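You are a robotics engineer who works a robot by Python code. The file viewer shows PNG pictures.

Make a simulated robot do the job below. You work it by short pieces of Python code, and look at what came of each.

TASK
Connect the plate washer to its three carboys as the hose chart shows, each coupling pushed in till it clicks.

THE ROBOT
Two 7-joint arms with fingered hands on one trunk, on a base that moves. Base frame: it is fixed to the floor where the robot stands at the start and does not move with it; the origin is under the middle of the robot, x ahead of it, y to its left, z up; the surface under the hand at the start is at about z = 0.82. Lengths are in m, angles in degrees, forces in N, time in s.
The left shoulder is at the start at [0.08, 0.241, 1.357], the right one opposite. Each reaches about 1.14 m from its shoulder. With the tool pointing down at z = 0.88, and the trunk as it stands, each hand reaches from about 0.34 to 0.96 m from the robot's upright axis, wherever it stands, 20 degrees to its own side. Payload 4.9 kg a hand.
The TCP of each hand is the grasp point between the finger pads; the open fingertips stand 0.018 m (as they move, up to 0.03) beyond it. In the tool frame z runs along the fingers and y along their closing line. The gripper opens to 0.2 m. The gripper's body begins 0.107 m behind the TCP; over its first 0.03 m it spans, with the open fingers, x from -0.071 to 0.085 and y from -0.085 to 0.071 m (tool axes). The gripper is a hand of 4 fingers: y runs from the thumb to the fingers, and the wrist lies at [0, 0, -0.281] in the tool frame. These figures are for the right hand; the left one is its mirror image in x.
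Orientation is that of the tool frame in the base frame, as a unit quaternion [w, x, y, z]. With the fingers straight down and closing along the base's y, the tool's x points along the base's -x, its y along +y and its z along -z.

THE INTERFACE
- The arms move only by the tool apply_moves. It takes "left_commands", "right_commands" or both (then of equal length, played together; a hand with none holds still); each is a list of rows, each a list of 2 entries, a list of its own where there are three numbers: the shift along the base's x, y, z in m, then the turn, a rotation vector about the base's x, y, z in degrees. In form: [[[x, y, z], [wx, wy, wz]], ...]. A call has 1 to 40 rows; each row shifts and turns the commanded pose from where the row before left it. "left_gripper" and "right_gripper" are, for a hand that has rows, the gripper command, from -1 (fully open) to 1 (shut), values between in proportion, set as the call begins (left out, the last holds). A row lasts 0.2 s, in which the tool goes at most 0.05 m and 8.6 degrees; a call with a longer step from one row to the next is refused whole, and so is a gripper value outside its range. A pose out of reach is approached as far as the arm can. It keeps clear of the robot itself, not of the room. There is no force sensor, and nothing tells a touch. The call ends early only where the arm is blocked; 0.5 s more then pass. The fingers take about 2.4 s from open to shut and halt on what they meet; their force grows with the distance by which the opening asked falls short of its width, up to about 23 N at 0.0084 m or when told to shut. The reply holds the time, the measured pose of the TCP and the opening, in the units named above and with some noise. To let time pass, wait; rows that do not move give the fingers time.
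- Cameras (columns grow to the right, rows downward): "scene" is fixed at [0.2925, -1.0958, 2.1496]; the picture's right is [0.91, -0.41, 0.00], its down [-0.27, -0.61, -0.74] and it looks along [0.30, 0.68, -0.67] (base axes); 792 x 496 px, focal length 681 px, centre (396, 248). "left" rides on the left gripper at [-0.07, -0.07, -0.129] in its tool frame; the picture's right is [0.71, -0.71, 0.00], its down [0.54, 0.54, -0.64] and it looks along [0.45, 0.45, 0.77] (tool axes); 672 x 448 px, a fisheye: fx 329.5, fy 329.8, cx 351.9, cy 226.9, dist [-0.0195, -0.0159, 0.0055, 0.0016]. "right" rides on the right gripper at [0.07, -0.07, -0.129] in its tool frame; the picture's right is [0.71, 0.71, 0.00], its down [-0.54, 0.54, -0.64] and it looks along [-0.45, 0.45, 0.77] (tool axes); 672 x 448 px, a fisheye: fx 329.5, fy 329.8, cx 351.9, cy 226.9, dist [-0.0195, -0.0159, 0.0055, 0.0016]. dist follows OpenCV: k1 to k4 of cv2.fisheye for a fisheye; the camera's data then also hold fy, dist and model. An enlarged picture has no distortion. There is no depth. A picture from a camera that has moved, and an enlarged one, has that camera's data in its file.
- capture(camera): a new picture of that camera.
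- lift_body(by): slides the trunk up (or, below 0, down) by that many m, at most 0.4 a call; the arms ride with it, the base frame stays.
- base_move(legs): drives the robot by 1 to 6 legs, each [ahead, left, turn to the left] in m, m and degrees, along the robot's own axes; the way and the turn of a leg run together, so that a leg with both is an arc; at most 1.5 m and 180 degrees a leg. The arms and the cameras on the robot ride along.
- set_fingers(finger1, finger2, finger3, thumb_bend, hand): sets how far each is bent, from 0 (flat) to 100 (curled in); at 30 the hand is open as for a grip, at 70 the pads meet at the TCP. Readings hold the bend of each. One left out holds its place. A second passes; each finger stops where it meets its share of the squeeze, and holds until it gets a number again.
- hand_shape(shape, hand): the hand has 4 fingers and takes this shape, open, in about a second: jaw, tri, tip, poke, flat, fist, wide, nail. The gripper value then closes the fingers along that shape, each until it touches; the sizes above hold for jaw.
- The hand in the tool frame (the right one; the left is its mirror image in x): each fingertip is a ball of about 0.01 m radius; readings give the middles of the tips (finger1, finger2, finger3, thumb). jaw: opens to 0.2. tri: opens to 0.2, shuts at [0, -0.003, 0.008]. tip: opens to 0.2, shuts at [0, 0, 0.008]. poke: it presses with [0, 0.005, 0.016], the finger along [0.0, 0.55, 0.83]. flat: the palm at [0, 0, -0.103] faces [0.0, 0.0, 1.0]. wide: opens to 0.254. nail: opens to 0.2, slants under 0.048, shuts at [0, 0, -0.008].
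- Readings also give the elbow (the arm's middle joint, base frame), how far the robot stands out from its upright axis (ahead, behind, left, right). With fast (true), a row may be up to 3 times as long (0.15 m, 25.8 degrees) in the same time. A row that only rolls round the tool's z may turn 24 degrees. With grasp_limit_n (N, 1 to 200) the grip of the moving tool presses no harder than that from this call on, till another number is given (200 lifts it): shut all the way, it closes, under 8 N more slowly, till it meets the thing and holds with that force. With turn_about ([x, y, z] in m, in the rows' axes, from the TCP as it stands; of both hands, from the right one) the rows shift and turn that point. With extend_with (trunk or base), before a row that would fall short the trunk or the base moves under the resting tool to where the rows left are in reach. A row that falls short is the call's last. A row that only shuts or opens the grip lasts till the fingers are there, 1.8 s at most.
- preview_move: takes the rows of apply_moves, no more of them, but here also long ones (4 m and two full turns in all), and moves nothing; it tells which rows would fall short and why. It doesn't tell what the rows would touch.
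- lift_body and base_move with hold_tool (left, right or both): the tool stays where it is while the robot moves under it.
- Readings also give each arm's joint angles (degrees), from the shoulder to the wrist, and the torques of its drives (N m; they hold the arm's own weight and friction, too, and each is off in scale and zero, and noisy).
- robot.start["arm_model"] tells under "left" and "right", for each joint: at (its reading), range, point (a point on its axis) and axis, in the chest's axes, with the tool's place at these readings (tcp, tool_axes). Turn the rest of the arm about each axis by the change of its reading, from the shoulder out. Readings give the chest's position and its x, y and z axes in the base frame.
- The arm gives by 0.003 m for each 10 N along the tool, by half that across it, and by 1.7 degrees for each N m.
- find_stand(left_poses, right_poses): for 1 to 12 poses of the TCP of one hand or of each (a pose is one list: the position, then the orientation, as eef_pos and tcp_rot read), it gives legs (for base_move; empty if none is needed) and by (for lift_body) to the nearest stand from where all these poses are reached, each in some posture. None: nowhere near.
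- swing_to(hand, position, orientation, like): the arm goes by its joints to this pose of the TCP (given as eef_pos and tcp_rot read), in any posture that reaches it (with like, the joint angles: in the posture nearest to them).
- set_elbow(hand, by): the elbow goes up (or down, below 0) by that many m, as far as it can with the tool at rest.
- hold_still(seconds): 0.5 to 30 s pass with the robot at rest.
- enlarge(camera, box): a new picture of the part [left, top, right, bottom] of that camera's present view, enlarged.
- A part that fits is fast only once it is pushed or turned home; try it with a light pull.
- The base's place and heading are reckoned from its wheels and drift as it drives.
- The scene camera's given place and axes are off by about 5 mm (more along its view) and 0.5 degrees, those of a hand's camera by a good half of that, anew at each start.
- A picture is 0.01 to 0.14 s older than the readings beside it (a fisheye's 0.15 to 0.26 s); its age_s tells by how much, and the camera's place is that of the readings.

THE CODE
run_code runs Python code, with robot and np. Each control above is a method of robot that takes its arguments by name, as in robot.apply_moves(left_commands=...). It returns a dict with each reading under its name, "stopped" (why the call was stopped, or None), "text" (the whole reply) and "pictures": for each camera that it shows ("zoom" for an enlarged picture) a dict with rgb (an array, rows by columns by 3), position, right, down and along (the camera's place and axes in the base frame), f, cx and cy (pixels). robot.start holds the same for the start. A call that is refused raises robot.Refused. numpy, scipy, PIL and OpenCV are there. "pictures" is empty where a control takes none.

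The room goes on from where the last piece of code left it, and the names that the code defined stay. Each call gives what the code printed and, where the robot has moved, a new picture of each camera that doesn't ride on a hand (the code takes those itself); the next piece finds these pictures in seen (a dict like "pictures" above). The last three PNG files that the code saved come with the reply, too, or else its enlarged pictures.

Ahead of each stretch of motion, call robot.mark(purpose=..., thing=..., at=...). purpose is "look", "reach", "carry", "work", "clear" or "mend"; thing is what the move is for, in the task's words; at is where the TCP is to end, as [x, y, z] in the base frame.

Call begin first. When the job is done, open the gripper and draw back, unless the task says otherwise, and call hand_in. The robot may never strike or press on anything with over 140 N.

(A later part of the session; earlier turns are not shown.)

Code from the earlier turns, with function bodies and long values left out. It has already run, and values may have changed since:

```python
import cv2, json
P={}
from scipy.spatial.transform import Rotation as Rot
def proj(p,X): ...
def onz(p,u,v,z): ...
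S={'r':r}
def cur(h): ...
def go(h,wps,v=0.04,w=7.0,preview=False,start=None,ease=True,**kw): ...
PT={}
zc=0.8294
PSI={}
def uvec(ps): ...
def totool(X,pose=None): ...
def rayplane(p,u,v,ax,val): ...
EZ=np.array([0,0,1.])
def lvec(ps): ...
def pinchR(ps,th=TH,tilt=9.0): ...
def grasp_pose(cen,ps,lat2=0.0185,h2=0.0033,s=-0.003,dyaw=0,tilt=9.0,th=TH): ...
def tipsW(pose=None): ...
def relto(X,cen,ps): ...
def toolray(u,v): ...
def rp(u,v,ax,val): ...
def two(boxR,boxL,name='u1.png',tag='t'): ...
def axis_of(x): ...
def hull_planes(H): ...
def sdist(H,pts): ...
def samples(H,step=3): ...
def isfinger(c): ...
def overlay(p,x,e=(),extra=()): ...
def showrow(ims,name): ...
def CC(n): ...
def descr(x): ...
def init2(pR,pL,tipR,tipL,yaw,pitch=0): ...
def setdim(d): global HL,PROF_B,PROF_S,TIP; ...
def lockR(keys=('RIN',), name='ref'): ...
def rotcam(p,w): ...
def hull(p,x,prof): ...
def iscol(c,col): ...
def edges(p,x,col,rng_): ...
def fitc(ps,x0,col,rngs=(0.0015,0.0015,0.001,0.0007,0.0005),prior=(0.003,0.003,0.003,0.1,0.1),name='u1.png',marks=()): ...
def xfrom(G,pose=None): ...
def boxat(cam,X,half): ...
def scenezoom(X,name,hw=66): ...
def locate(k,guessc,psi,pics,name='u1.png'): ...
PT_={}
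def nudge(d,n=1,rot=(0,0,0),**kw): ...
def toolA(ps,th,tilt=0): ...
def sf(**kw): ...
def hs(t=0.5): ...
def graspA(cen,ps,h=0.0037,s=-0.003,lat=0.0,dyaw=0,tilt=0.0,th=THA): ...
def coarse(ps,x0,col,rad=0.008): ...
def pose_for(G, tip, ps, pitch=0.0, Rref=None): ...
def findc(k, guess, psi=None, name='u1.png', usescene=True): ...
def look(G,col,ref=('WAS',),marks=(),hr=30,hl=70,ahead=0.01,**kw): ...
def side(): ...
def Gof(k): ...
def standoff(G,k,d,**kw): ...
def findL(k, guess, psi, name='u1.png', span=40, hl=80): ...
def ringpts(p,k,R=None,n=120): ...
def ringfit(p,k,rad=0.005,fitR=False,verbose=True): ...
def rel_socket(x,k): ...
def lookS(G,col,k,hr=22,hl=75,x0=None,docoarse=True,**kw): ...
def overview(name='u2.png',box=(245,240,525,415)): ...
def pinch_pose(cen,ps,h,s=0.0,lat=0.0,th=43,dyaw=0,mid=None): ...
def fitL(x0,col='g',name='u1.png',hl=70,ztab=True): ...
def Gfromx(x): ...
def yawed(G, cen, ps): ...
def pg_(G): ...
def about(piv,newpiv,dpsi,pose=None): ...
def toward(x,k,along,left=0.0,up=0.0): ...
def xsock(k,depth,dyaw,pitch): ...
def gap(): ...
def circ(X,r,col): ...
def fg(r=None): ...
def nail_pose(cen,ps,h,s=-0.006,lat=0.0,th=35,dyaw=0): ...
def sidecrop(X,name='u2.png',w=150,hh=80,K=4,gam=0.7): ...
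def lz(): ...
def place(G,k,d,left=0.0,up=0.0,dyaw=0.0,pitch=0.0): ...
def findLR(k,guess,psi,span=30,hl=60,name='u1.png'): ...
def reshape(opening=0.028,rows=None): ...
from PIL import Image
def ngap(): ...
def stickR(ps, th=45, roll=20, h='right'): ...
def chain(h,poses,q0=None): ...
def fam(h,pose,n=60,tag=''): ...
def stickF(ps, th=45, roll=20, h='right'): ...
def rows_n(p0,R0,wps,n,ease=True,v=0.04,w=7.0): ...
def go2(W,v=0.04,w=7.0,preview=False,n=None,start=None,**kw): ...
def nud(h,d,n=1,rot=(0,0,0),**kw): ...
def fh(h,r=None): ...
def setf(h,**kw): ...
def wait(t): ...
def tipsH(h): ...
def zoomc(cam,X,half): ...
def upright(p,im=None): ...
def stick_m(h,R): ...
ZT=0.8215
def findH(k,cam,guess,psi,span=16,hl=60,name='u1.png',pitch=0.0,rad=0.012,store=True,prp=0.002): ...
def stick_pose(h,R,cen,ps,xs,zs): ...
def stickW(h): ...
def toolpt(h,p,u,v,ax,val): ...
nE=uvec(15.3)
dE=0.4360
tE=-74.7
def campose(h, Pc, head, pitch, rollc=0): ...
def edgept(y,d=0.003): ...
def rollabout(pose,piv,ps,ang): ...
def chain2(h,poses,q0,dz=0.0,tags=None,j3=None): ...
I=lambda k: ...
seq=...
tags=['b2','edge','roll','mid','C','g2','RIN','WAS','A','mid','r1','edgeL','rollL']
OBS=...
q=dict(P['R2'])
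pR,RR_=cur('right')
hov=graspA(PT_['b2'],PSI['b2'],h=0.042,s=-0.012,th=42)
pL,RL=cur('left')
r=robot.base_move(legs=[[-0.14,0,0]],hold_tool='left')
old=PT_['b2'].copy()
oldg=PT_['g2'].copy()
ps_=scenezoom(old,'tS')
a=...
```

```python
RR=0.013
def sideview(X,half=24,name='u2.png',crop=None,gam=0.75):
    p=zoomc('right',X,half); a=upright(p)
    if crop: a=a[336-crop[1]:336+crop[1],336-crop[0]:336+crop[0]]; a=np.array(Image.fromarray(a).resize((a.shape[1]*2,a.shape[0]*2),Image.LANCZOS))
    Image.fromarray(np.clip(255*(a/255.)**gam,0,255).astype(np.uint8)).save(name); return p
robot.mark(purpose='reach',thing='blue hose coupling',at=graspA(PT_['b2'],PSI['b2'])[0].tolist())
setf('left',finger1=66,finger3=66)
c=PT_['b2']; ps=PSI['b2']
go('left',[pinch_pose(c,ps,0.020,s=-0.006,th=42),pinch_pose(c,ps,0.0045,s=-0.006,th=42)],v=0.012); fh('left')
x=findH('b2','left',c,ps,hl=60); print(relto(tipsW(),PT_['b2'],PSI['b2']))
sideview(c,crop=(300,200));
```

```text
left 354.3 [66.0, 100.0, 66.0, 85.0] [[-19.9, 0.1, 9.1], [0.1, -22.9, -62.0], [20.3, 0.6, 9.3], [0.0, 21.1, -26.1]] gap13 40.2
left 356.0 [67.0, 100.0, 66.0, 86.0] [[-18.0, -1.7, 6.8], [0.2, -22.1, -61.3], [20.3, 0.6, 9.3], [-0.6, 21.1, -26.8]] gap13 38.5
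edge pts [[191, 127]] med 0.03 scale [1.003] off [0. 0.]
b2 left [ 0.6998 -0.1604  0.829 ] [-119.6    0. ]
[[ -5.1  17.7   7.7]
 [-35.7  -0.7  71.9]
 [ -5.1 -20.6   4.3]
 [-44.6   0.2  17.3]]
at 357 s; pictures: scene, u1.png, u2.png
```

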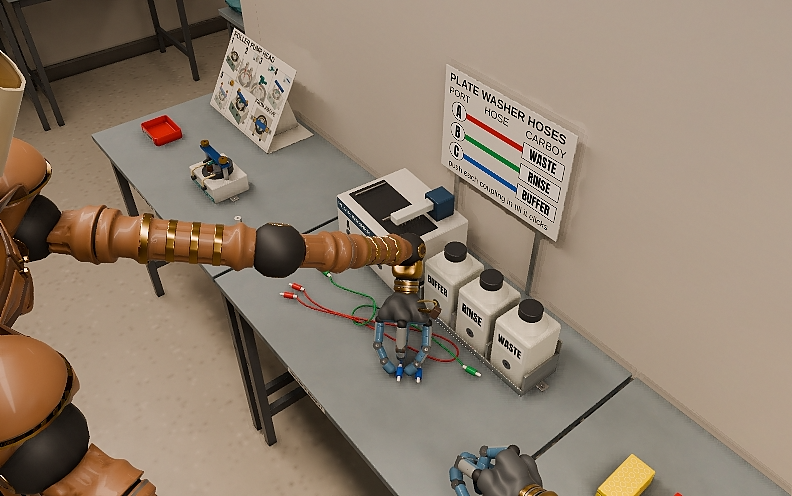

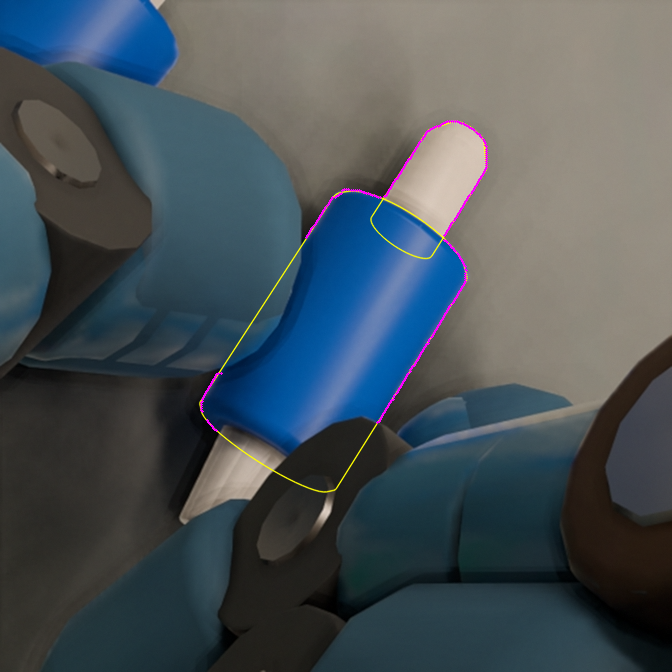

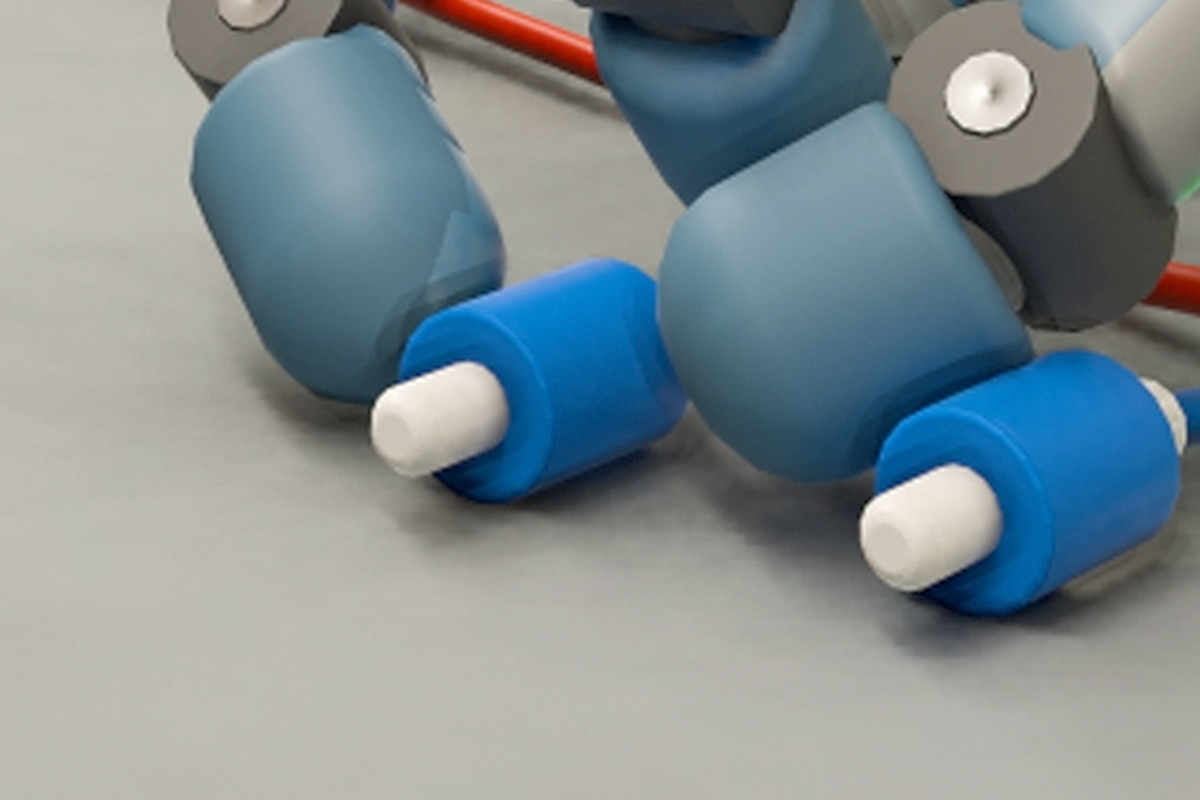

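```python
fh('left',nud('left',-0.009*lvec(ps)-0.0003*EZ,2,grasp_limit_n=5))
setf('left',finger1=78,finger3=78)
fh('left',wait(0.6))
x=findH('b2','left',c-0.008*lvec(ps),ps,hl=60); print(relto(tipsW(),PT_['b2'],PSI['b2']))
sideview(PT_['b2'],crop=(300,200));
```

```text
left 358.0 [66.0, 100.0, 66.0, 86.0] [[-20.2, 0.6, 7.3], [0.2, -22.1, -61.3], [20.3, 0.6, 9.3], [0.7, 20.9, -22.7]] gap13 40.5
left 359.4 [70.0, 100.0, 70.0, 87.0] [[-14.4, -0.4, 6.1], [0.1, -22.5, -62.5], [13.7, 0.4, 5.8], [-0.5, 19.8, -21.6]] gap13 28.1
left 360.0 [70.0, 100.0, 69.0, 84.0] [[-13.8, 0.3, 5.1], [0.1, -22.5, -62.5], [13.7, 0.4, 5.8], [0.0, 19.2, -21.0]] gap13 27.5
edge pts [[117, 124]] med 0.02 scale [0.998] off [-0.  0.]
b2 left [ 0.6916 -0.1556  0.829 ] [-122.3    0. ]
[[ -6.9  15.2   7.1]
 [-34.7  -0.1  72.5]
 [ -5.2 -12.3   6.5]
 [-37.8  -0.1  13.8]]
at 360 s; pictures: scene, u1.png, u2.png
```

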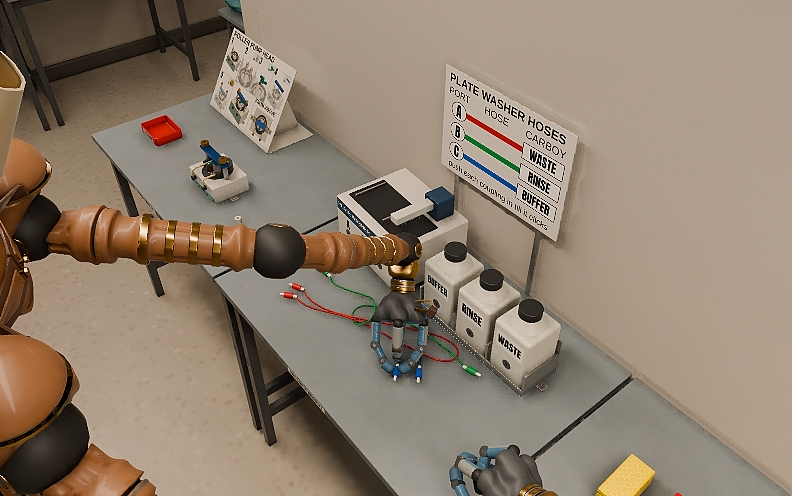

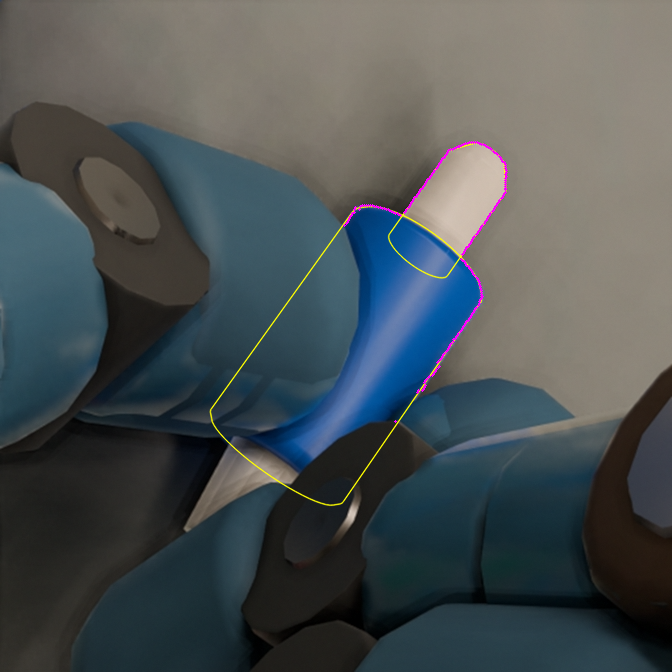

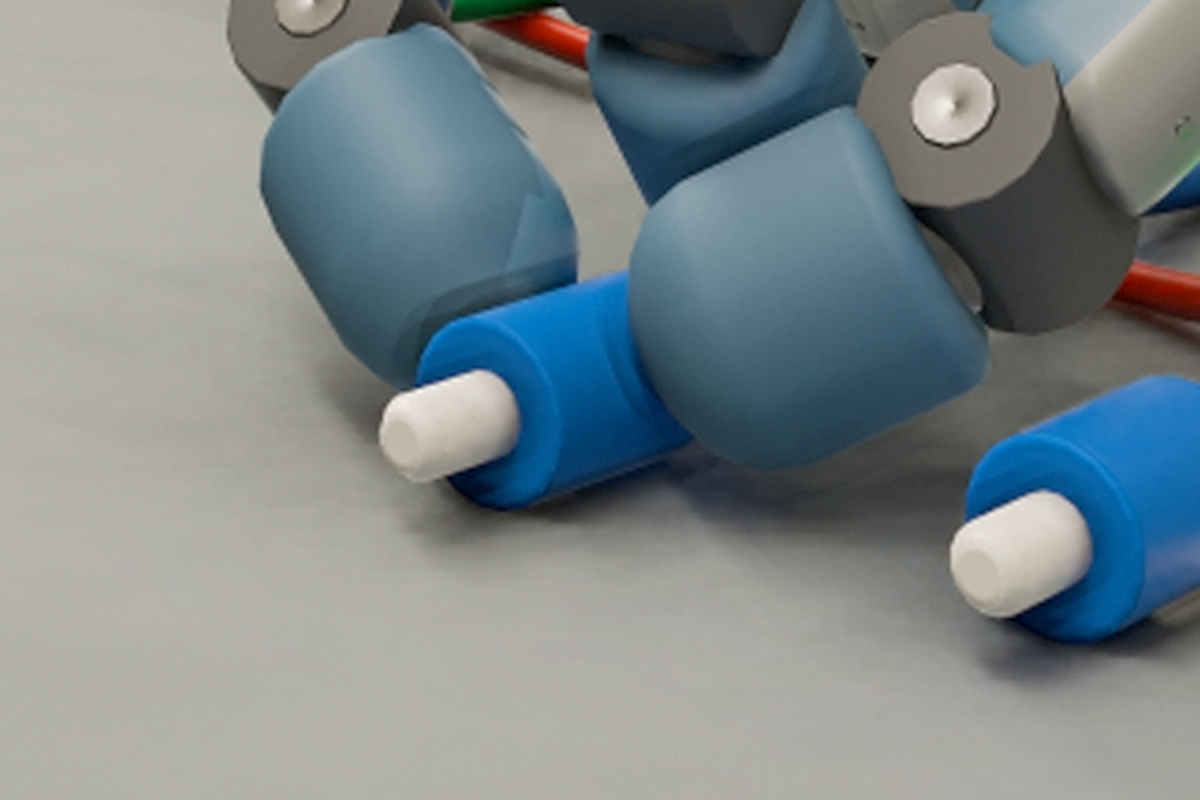

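```python
G=Gfromx(np.r_[PT_['b2'],np.radians(PSI['b2']),0]); pg_(G)
c=PT_['b2']; dn=-0.0028*EZ
e=edgept(-0.205,0.028)
w1=yawed(G,c+0.2*(e-c)+dn,-116); w2=yawed(G,e+dn,tE)
robot.mark(purpose='carry',thing='blue hose coupling (slide it to the bench edge for a deeper grip)',at=w2[0].tolist())
go('left',[w1,w2],v=0.02,w=6); fh('left')
x=findH('b2','left',e,tE,hl=75,span=24); print(relto(tipsW(),PT_['b2'],PSI['b2']),'edge dist',nE@PT_['b2']-dE)
sideview(PT_['b2'],crop=(300,200));
```

```text
G centre [ 1.7  0.5 14.5] axis [ 0.048 -0.74   0.671]
left 362.7 [69.0, 100.0, 69.0, 87.0] [[-13.1, -1.8, 5.9], [0.2, -23.1, -63.0], [14.2, 0.7, 5.9], [0.3, 19.6, -22.6]] gap13 27.4
edge pts [[84, 84]] med 0.01 scale [0.996] off [-0. -0.]
b2 left [ 0.5375 -0.2028  0.829 ] [-91.   0.]
[[ -9.1  10.6   7.9]
 [-33.6 -12.2  73.1]
 [ -1.9 -15.8   6.1]
 [-37.8 -13.6  14.5]] edge dist 0.028912551341239434
at 363 s; pictures: scene, u1.png, u2.png
```

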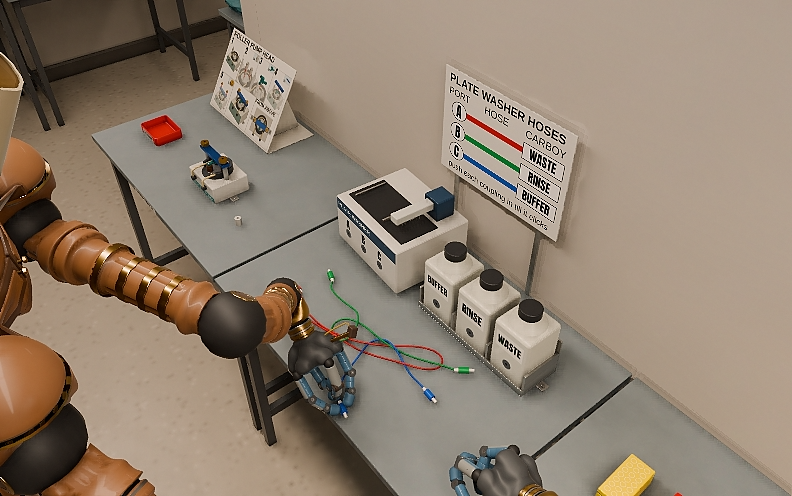

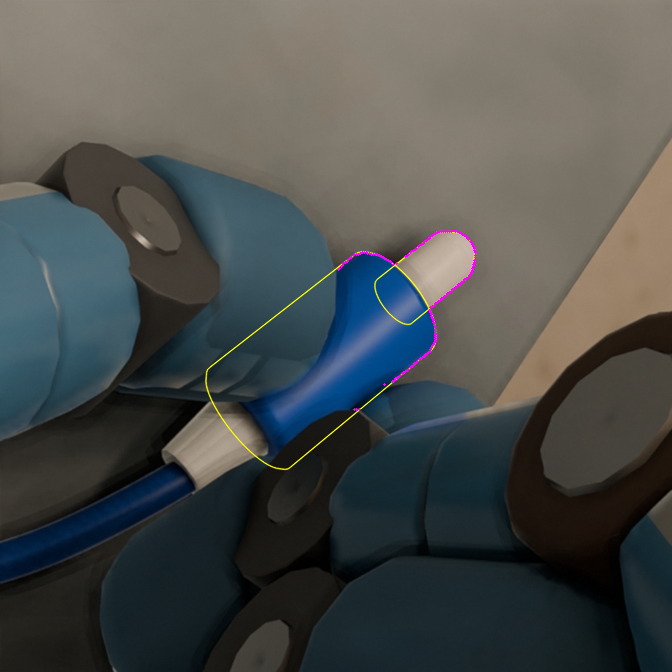

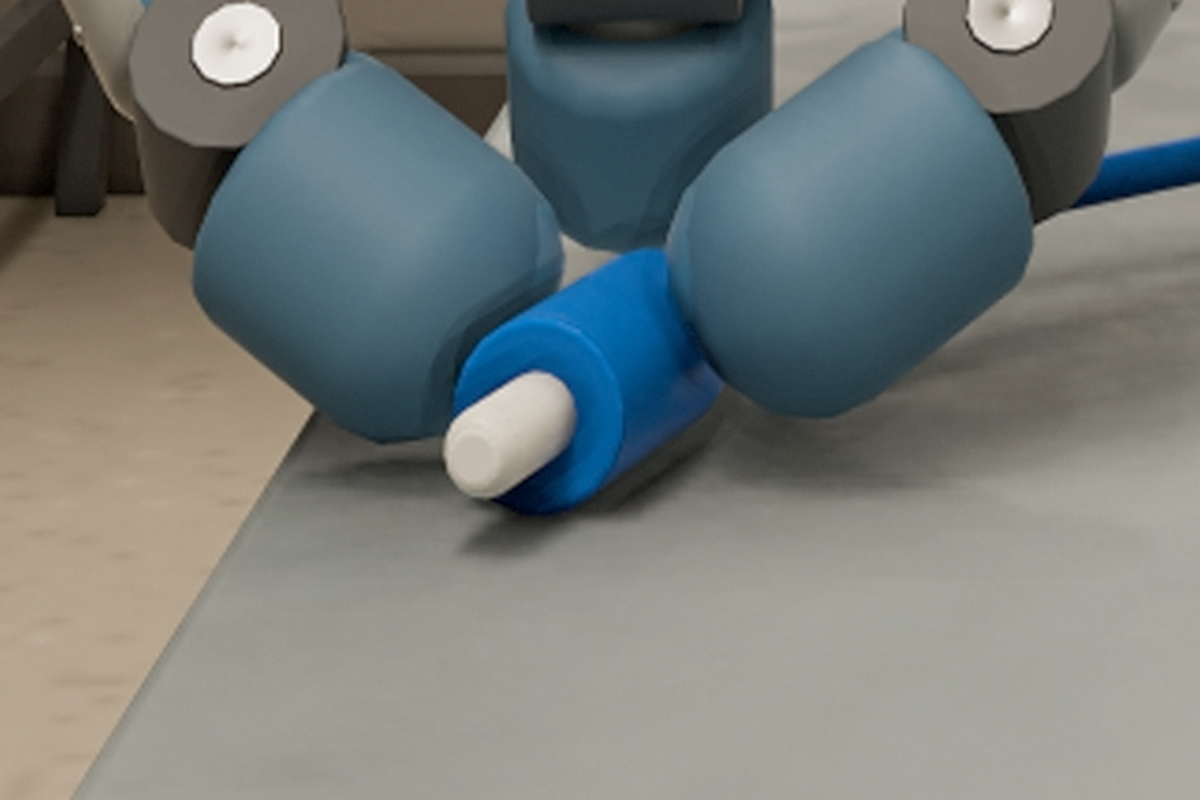

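```python
pl=S['zleft']
for uv in ((668,143),(497,397)):
    X=onz(pl,*uv,ZT-0.001); print('edge',X.round(4),round(nE@X-dE,4))
pr=zoomc('right',PT_['b2'],24)
x0=np.r_[PT_['b2'],np.radians(PSI['b2']),0]
x=fitc([pr,pl],coarse([pr,pl],x0,'b'),'b'); descr(x)
print(relto(tipsW(),x[:3],np.degrees(x[3])))
im=overlay(pr,x)
for X in tipsW()[[0,2]]:
    a,b=proj(pr,X); cv2.drawMarker(im,(int(round(a)),int(round(b))),(0,255,255),cv2.MARKER_CROSS,10,1)
for d in np.arange(-0.06,0.061,0.02):
    a,b=proj(pr,np.r_[edgept(-0.205+d,0)[:2],ZT]); cv2.drawMarker(im,(int(round(a)),int(round(b))),(255,0,0),cv2.MARKER_CROSS,10,1)
a=upright(pr,im)[136:536,36:636]; Image.fromarray(a).resize((1200,800),Image.LANCZOS).save('u2.png'); print('px/mm',2*pr['f']/np.linalg.norm(x[:3]-pr['position'])/1000)
```

```text
edge [ 0.5258 -0.272   0.8205] -0.0006
edge [ 0.5135 -0.226   0.8205] -0.0004
coarse shift [-0.9 -3.4 -1.3] [0.0, 0.0]
edge pts [[74, 35], [81, 83]] med 0.03 scale [1.002 1.002] off [ 0.3  0.2 -0.4 -0.3]
centre [ 0.5364 -0.204   0.8272] yaw -91.0 pitch 0.5 | tool: centre [ 1.3  0.5 17.3] axis [ 0.326 -0.706  0.629]
[[-10.3  11.6  10.1]
 [-34.8 -11.1  75.3]
 [ -3.1 -14.8   8.3]
 [-39.  -12.5  16.7]]
px/mm 9.854684998542693
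at 363 s; pictures: u1.png, u2.png
```

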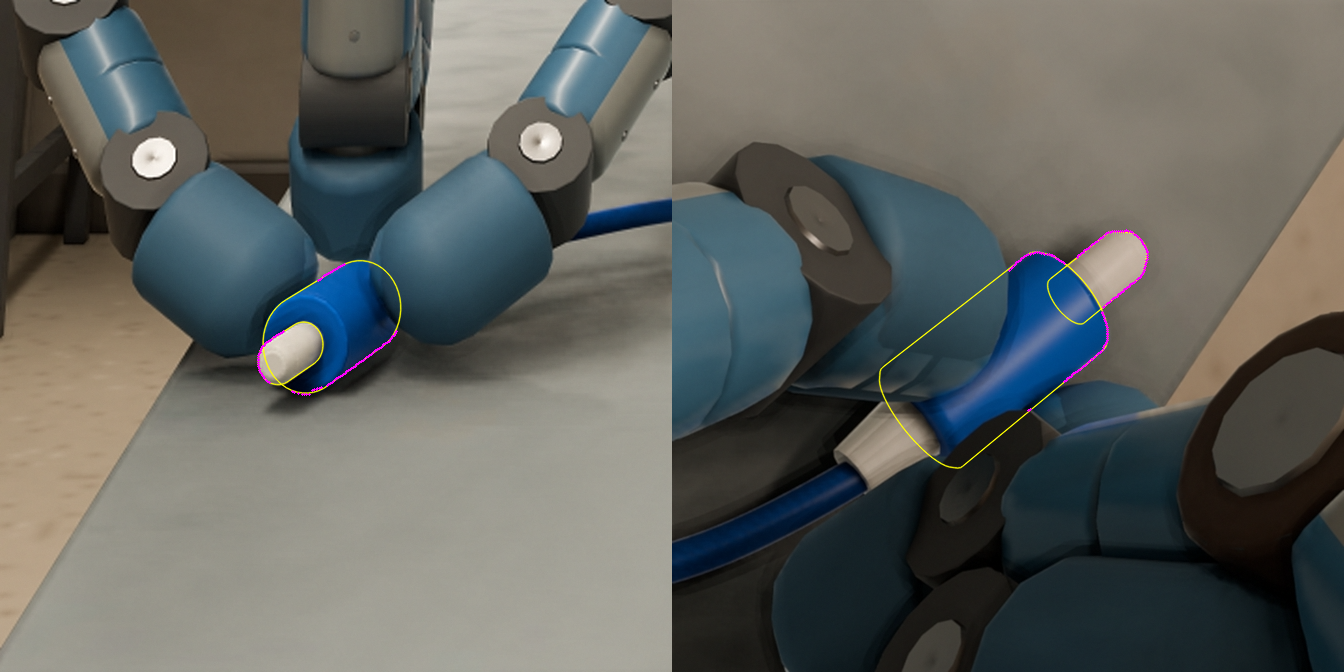

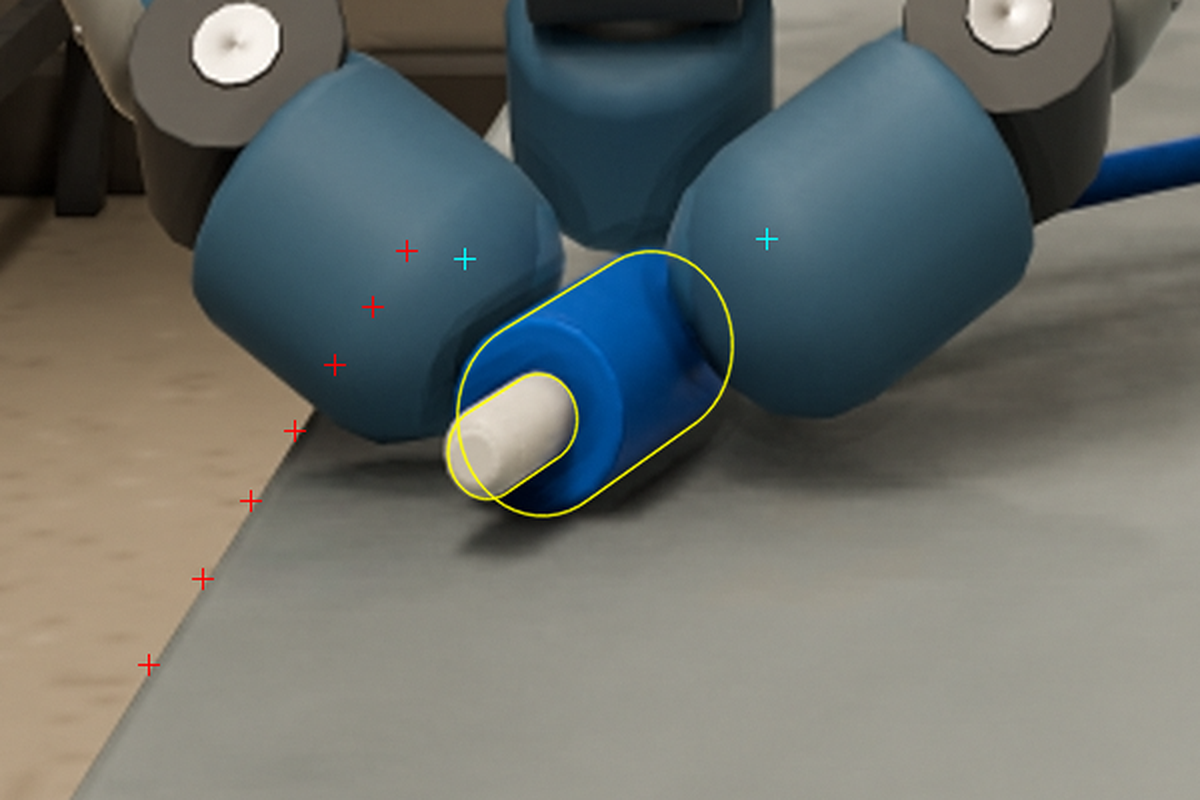

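```python
piv=x[:3]-0.006*axis_of(x); piv[2]=zc-0.001
dmove=-(nE@(PT_['b2']-0.006*uvec(PSI['b2']))-dE-0.0035)*nE; print(dmove)
p0=cur('left')
def shifted(pose,d): return pose[0]+d,pose[1]
wa=shifted(p0,dmove*0.5); wb=shifted(rollabout(p0,piv,tE,25),dmove)
robot.mark(purpose='work',thing='blue hose coupling (seat the pinch at the bench edge)',at=wb[0].tolist())
go('left',[wa,wb],v=0.012,w=5); fh('left')
setf('left',finger1=67,finger3=67)
def look2(x0,col,hr=24,hl=60,name='u1.png',rad=0.008,big='u2.png'):
    pr=zoomc('right',x0[:3],hr); pl=zoomc('left',x0[:3],hl); S['zright'],S['zleft']=pr,pl
    x=fitc([pr,pl],coarse([pr,pl],x0,col,rad=rad),col,name=name); G=descr(x); gripinfo(G)
    if big:
        a=upright(pr)[136:536,36:636]; Image.fromarray(a).resize((1200,800),Image.LANCZOS).save(big)
    return x,G
def gripinfo(G):
    T=np.array(S['r']['left_fingertips']); m=(T[0]+T[2])/2; a=G[1]; up=np.cross(a,np.array([-1.,0,0])); up/=np.linalg.norm(up)
    if up[2]>0: up=-up
    d=m-G[0]; print('pinch: s %.1f  above axis %.1f  side %.1f | theta_rel %.1f yaw_rel %.1f gap %.1f'%(d@a*1000,d@up*1000,d@np.cross(up,a)*1000,np.degrees(np.arctan2(a[2],-a[1])),-np.degrees(np.arcsin(a[0])),np.linalg.norm(T[0]-T[2])*1000))
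x0=x.copy(); x0[:3]+=dmove
x,G=look2(x0,'b'); print('edge dist',nE@(x[:3]-0.006*axis_of(x))-dE)
```

```text
[-0.0261 -0.0072 -0.    ]
left 365.2 [68.0, 100.0, 70.0, 88.0] [[-16.3, -3.0, 7.2], [0.1, -22.8, -64.5], [12.8, 1.6, 4.9], [-0.2, 21.9, -21.8]] gap13 29.6
left 366.5 [67.0, 100.0, 68.0, 87.0] [[-17.0, -3.1, 8.1], [0.5, -24.0, -63.9], [18.2, 1.3, 4.8], [-0.2, 21.9, -21.8]] gap13 35.6
coarse shift [-3.3  0.6  0.7] [0.0013, 0.0013]
edge pts [[92, 44], [151, 113]] med 0.07 scale [1.008 0.982] off [ 1.   0.3 -1.1 -0.5]
centre [ 0.5094 -0.2103  0.8272] yaw -109.5 pitch 0.7 | tool: centre [ 2.2 -0.  13.8] axis [ 0.547 -0.762  0.346]
pinch: s -2.7  above axis 7.1  side 0.1 | theta_rel 24.4 yaw_rel -33.2 gap 35.6
edge dist 0.0032647738215432764
at 366 s; pictures: scene, u1.png, u2.png
```

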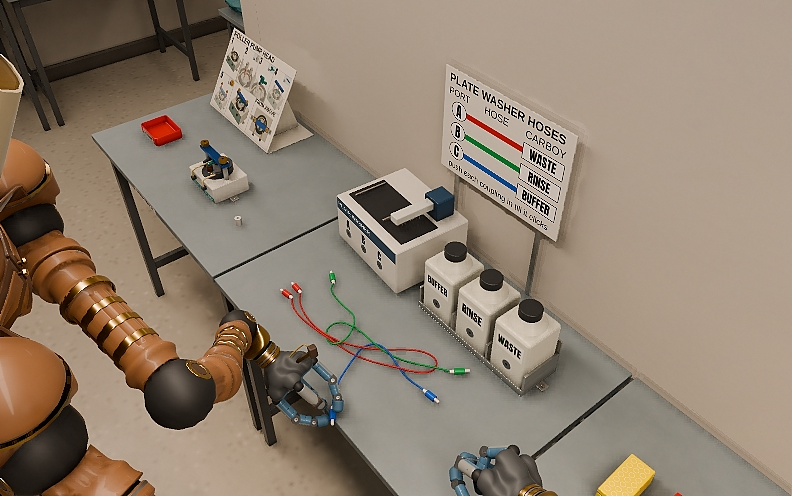

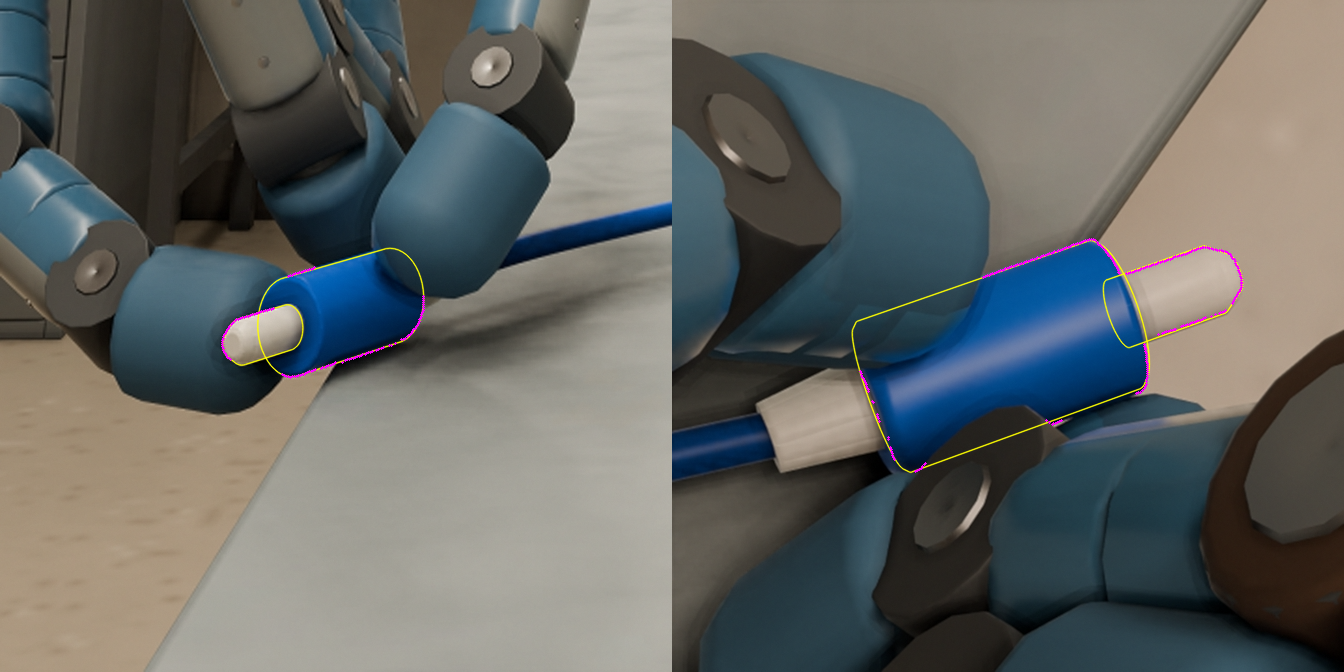

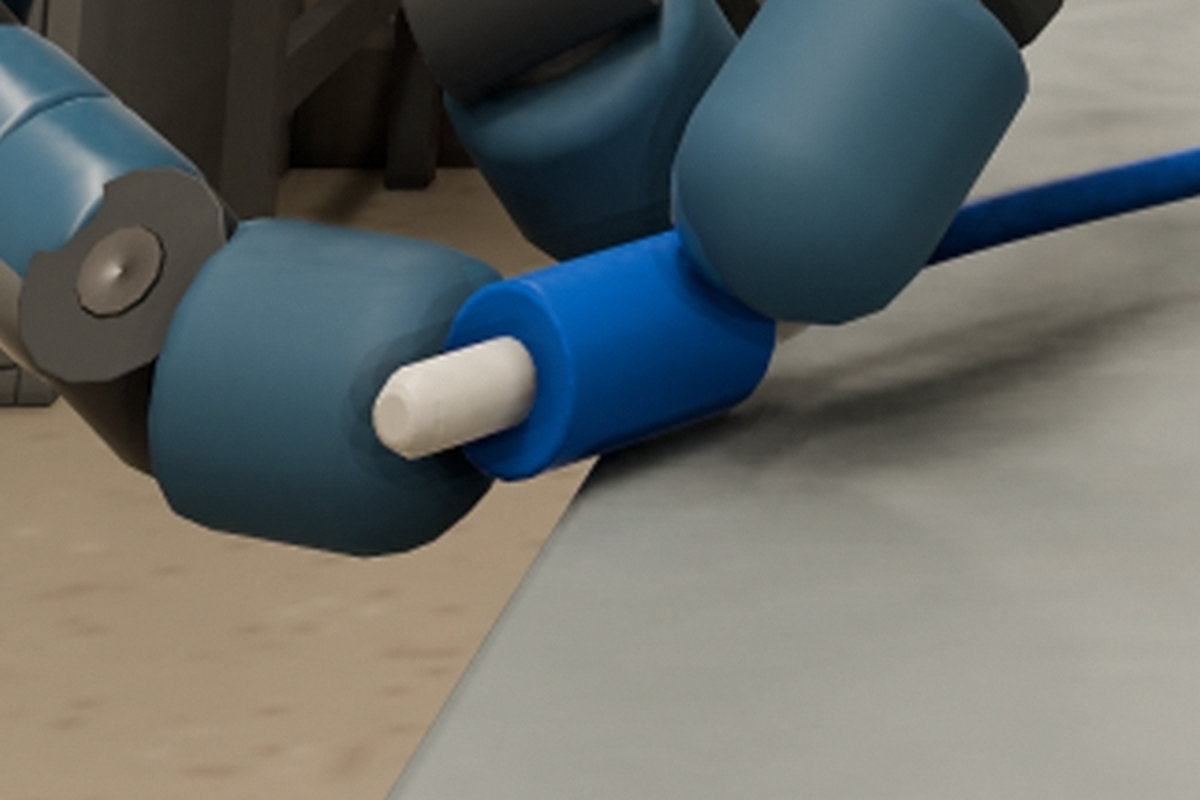

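```python
def seat_pose(x,ps,s=-0.006,roll=21,th=42,dn=0.0,zax=None,mid=None):
    T=np.array(S['r']['left_fingertips']); m=(T[0]+T[2])/2 if mid is None else np.array(mid)
    R=Rot.from_rotvec(uvec(ps)*np.radians(roll)).as_matrix()@toolA(ps,th); X=x[:3]+s*axis_of(x)
    if zax is not None: X[2]=zax
    down=R@np.array([0,np.sin(np.radians(th)),np.cos(np.radians(th))])
    return X+dn*down-R@m,R
a=seat_pose(x,-109,s=-0.0055,dn=-0.004,zax=0.828); b=seat_pose(x,-109,s=-0.0055,dn=0.0,zax=0.828)
robot.mark(purpose='work',thing='blue hose coupling (seat the pinch at the bench edge)',at=b[0].tolist())
go('left',[a,b],v=0.003,w=6); fh('left')
x,G=look2(x,'b'); print('edge dist',nE@(x[:3]-0.006*axis_of(x))-dE)
```

```text
left 369.0 [68.0, 100.0, 68.0, 87.0] [[-17.7, -3.2, 6.7], [-0.3, -23.0, -66.1], [18.2, 1.3, 4.8], [-0.2, 21.9, -21.8]] gap13 36.2
coarse shift [-3.7 -0.2  0. ] [0.0014, 0.0014]
edge pts [[47, 42], [185, 127]] med 0.04 scale [0.985 1.008] off [ 0.3  0.1 -0.4  0. ]
centre [ 0.5093 -0.2085  0.8278] yaw -132.6 pitch -0.0 | tool: centre [ 1.1 -3.4  8.7] axis [ 0.373 -0.776  0.509]
pinch: s -3.7  above axis 1.2  side -0.5 | theta_rel 33.3 yaw_rel -21.9 gap 36.2
edge dist 0.005285059807410342
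at 369 s; pictures: scene, u1.png, u2.png
```

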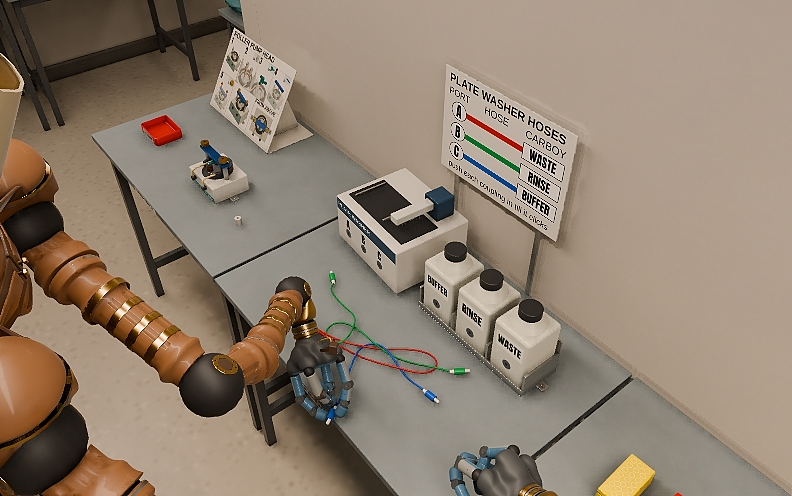

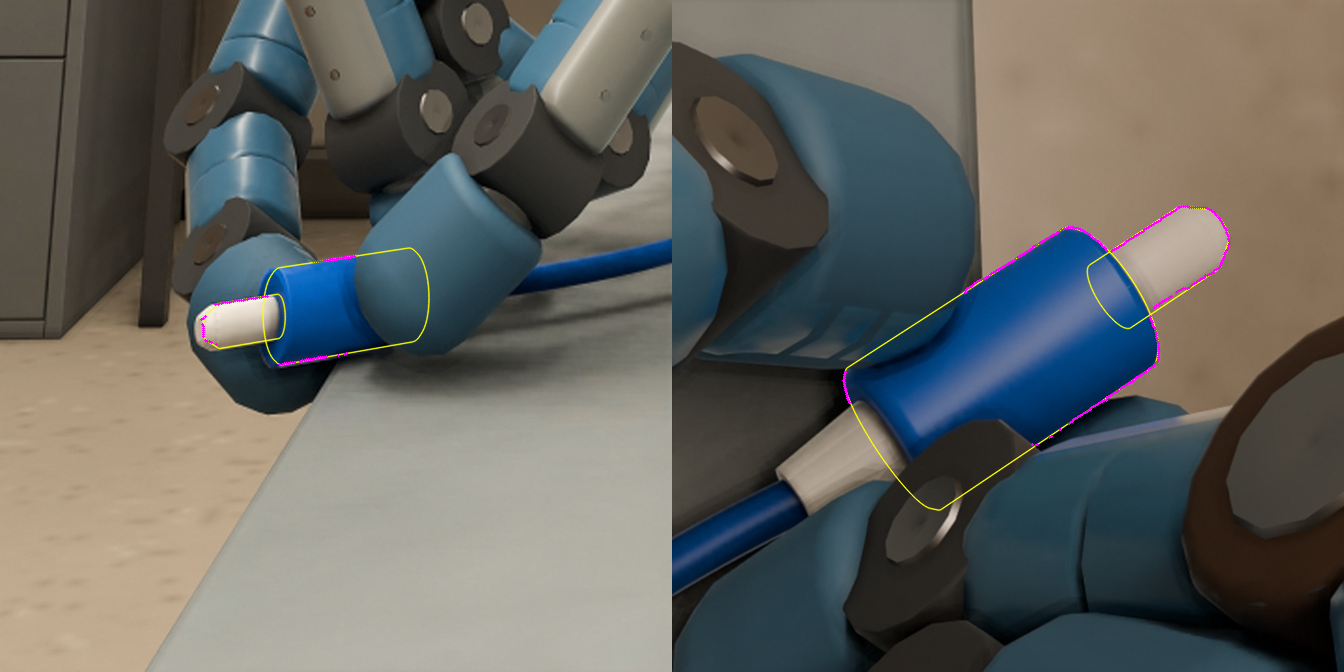

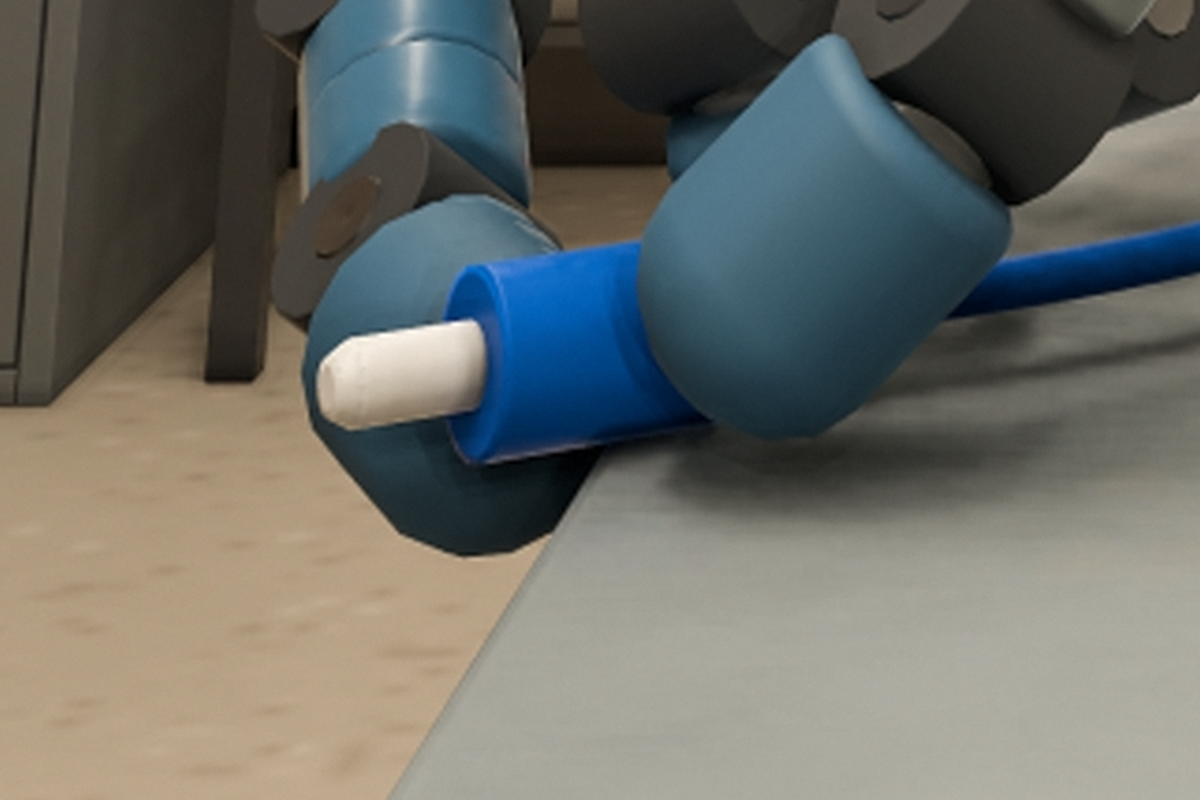

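```python
p_,R_=cur('left'); T=np.array(S['r']['left_fingertips']); m=(T[0]+T[2])/2; piv=p_+R_@m
for dth in (0,5,8):
    for droll in (0,-4):
        Rn=Rot.from_rotvec(axis_of(x)*np.radians(droll)).as_matrix()@R_@Rot.from_euler('x',dth,degrees=True).as_matrix(); pn=piv-Rn@m
        a_=Rn.T@axis_of(x)
        lows=[(pn+Rn@np.array([sx,0.040,-0.053]))[2]-0.0105-(x[2]-0.0079) for sx in (-0.011,0.011)]
        K=pn+Rn@np.array([0.011,0.040,-0.053])
        print(dth,droll,'theta_rel',np.degrees(np.arctan2(a_[2],-a_[1])).round(1),'knuckle clearance',np.round(np.array(lows)*1000,1),'inside edge',round(nE@K-dE,3))
p=zoomc('right',piv-0.04*axis_of(x),34); Image.fromarray(upright(p)).resize((1008,1008),Image.LANCZOS).save('u1.png')
```

```text
0 0 theta_rel 33.3 knuckle clearance [17.4  9.6] inside edge 0.029
0 -4 theta_rel 33.3 knuckle clearance [19.  12.5] inside edge 0.03
5 0 theta_rel 38.3 knuckle clearance [11.7  3.9] inside edge 0.032
5 -4 theta_rel 38.3 knuckle clearance [13.2  6.7] inside edge 0.032
8 0 theta_rel 41.3 knuckle clearance [8.2 0.4] inside edge 0.033
8 -4 theta_rel 41.3 knuckle clearance [9.6 3.1] inside edge 0.033
at 369 s; pictures: u1.png
```

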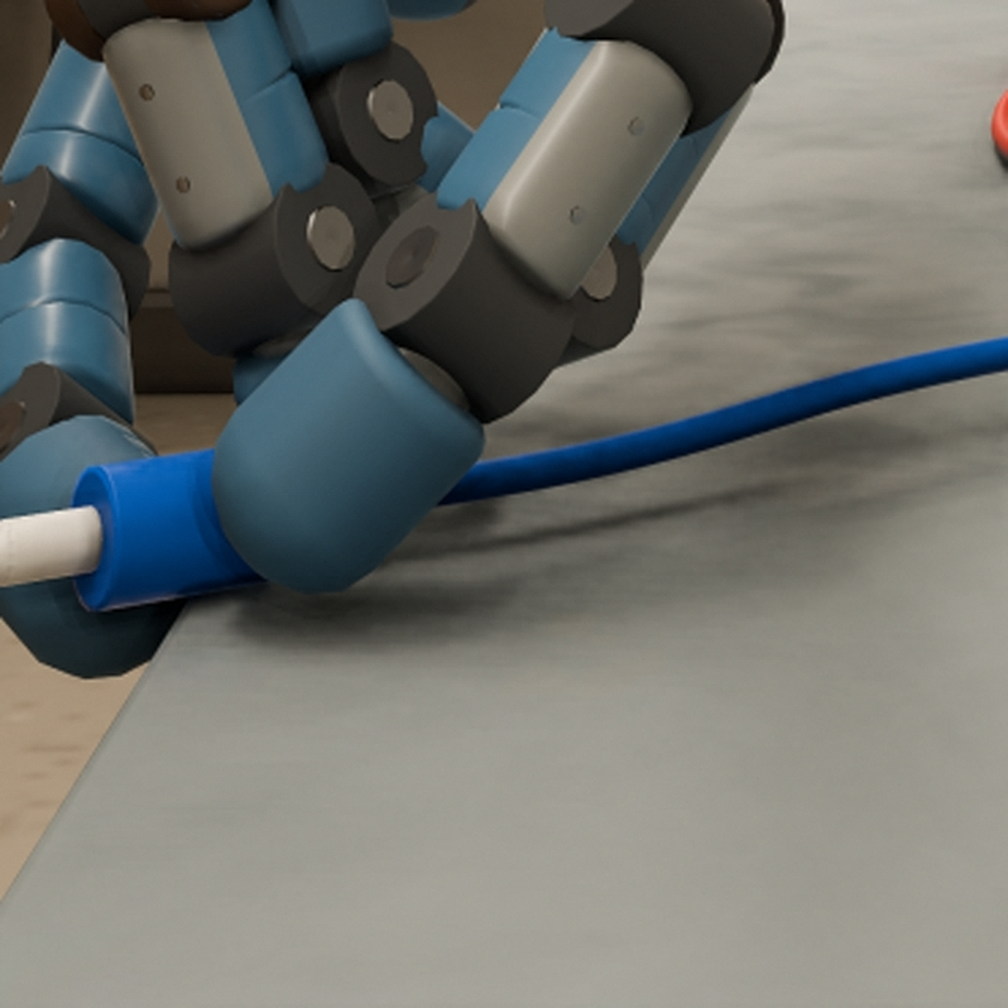

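```python
Rn=Rot.from_rotvec(axis_of(x)*np.radians(-3)).as_matrix()@R_@Rot.from_euler('x',7,degrees=True).as_matrix()
down=Rn@np.array([0,0.65,0.76]); pn=piv+0.0012*down-Rn@m
robot.mark(purpose='reach',thing='blue hose coupling',at=pn.tolist())
go('left',[(pn,Rn)],v=0.003,w=4,grasp_limit_n=12); fh('left')
setf('left',finger1=78,finger3=78)
x,G=look2(x,'b')
```

```text
left 370.3 [67.0, 100.0, 68.0, 90.0] [[-16.8, -4.7, 7.9], [-0.1, -22.2, -65.8], [18.0, 2.1, 5.1], [0.2, 22.7, -23.9]] gap13 35.6
left 371.7 [68.0, 100.0, 69.0, 90.0] [[-15.4, -0.5, 7.0], [-0.3, -21.7, -67.2], [14.9, -1.1, 5.6], [0.3, 22.9, -25.2]] gap13 30.3
coarse shift [ 2.5 -2.   0.1] [0.0002, 0.0002]
edge pts [[33, 48], [142, 121]] med 0.03 scale [1.014 1.01 ] off [ 0.2  0.1 -0.3  0.1]
centre [ 0.5108 -0.2096  0.8276] yaw -120.4 pitch 0.5 | tool: centre [ 0.1 -2.   8.5] axis [ 0.18  -0.71   0.681]
pinch: s -2.4  above axis 0.8  side -0.1 | theta_rel 43.8 yaw_rel -10.4 gap 30.3
at 372 s; pictures: scene, u1.png, u2.png
```

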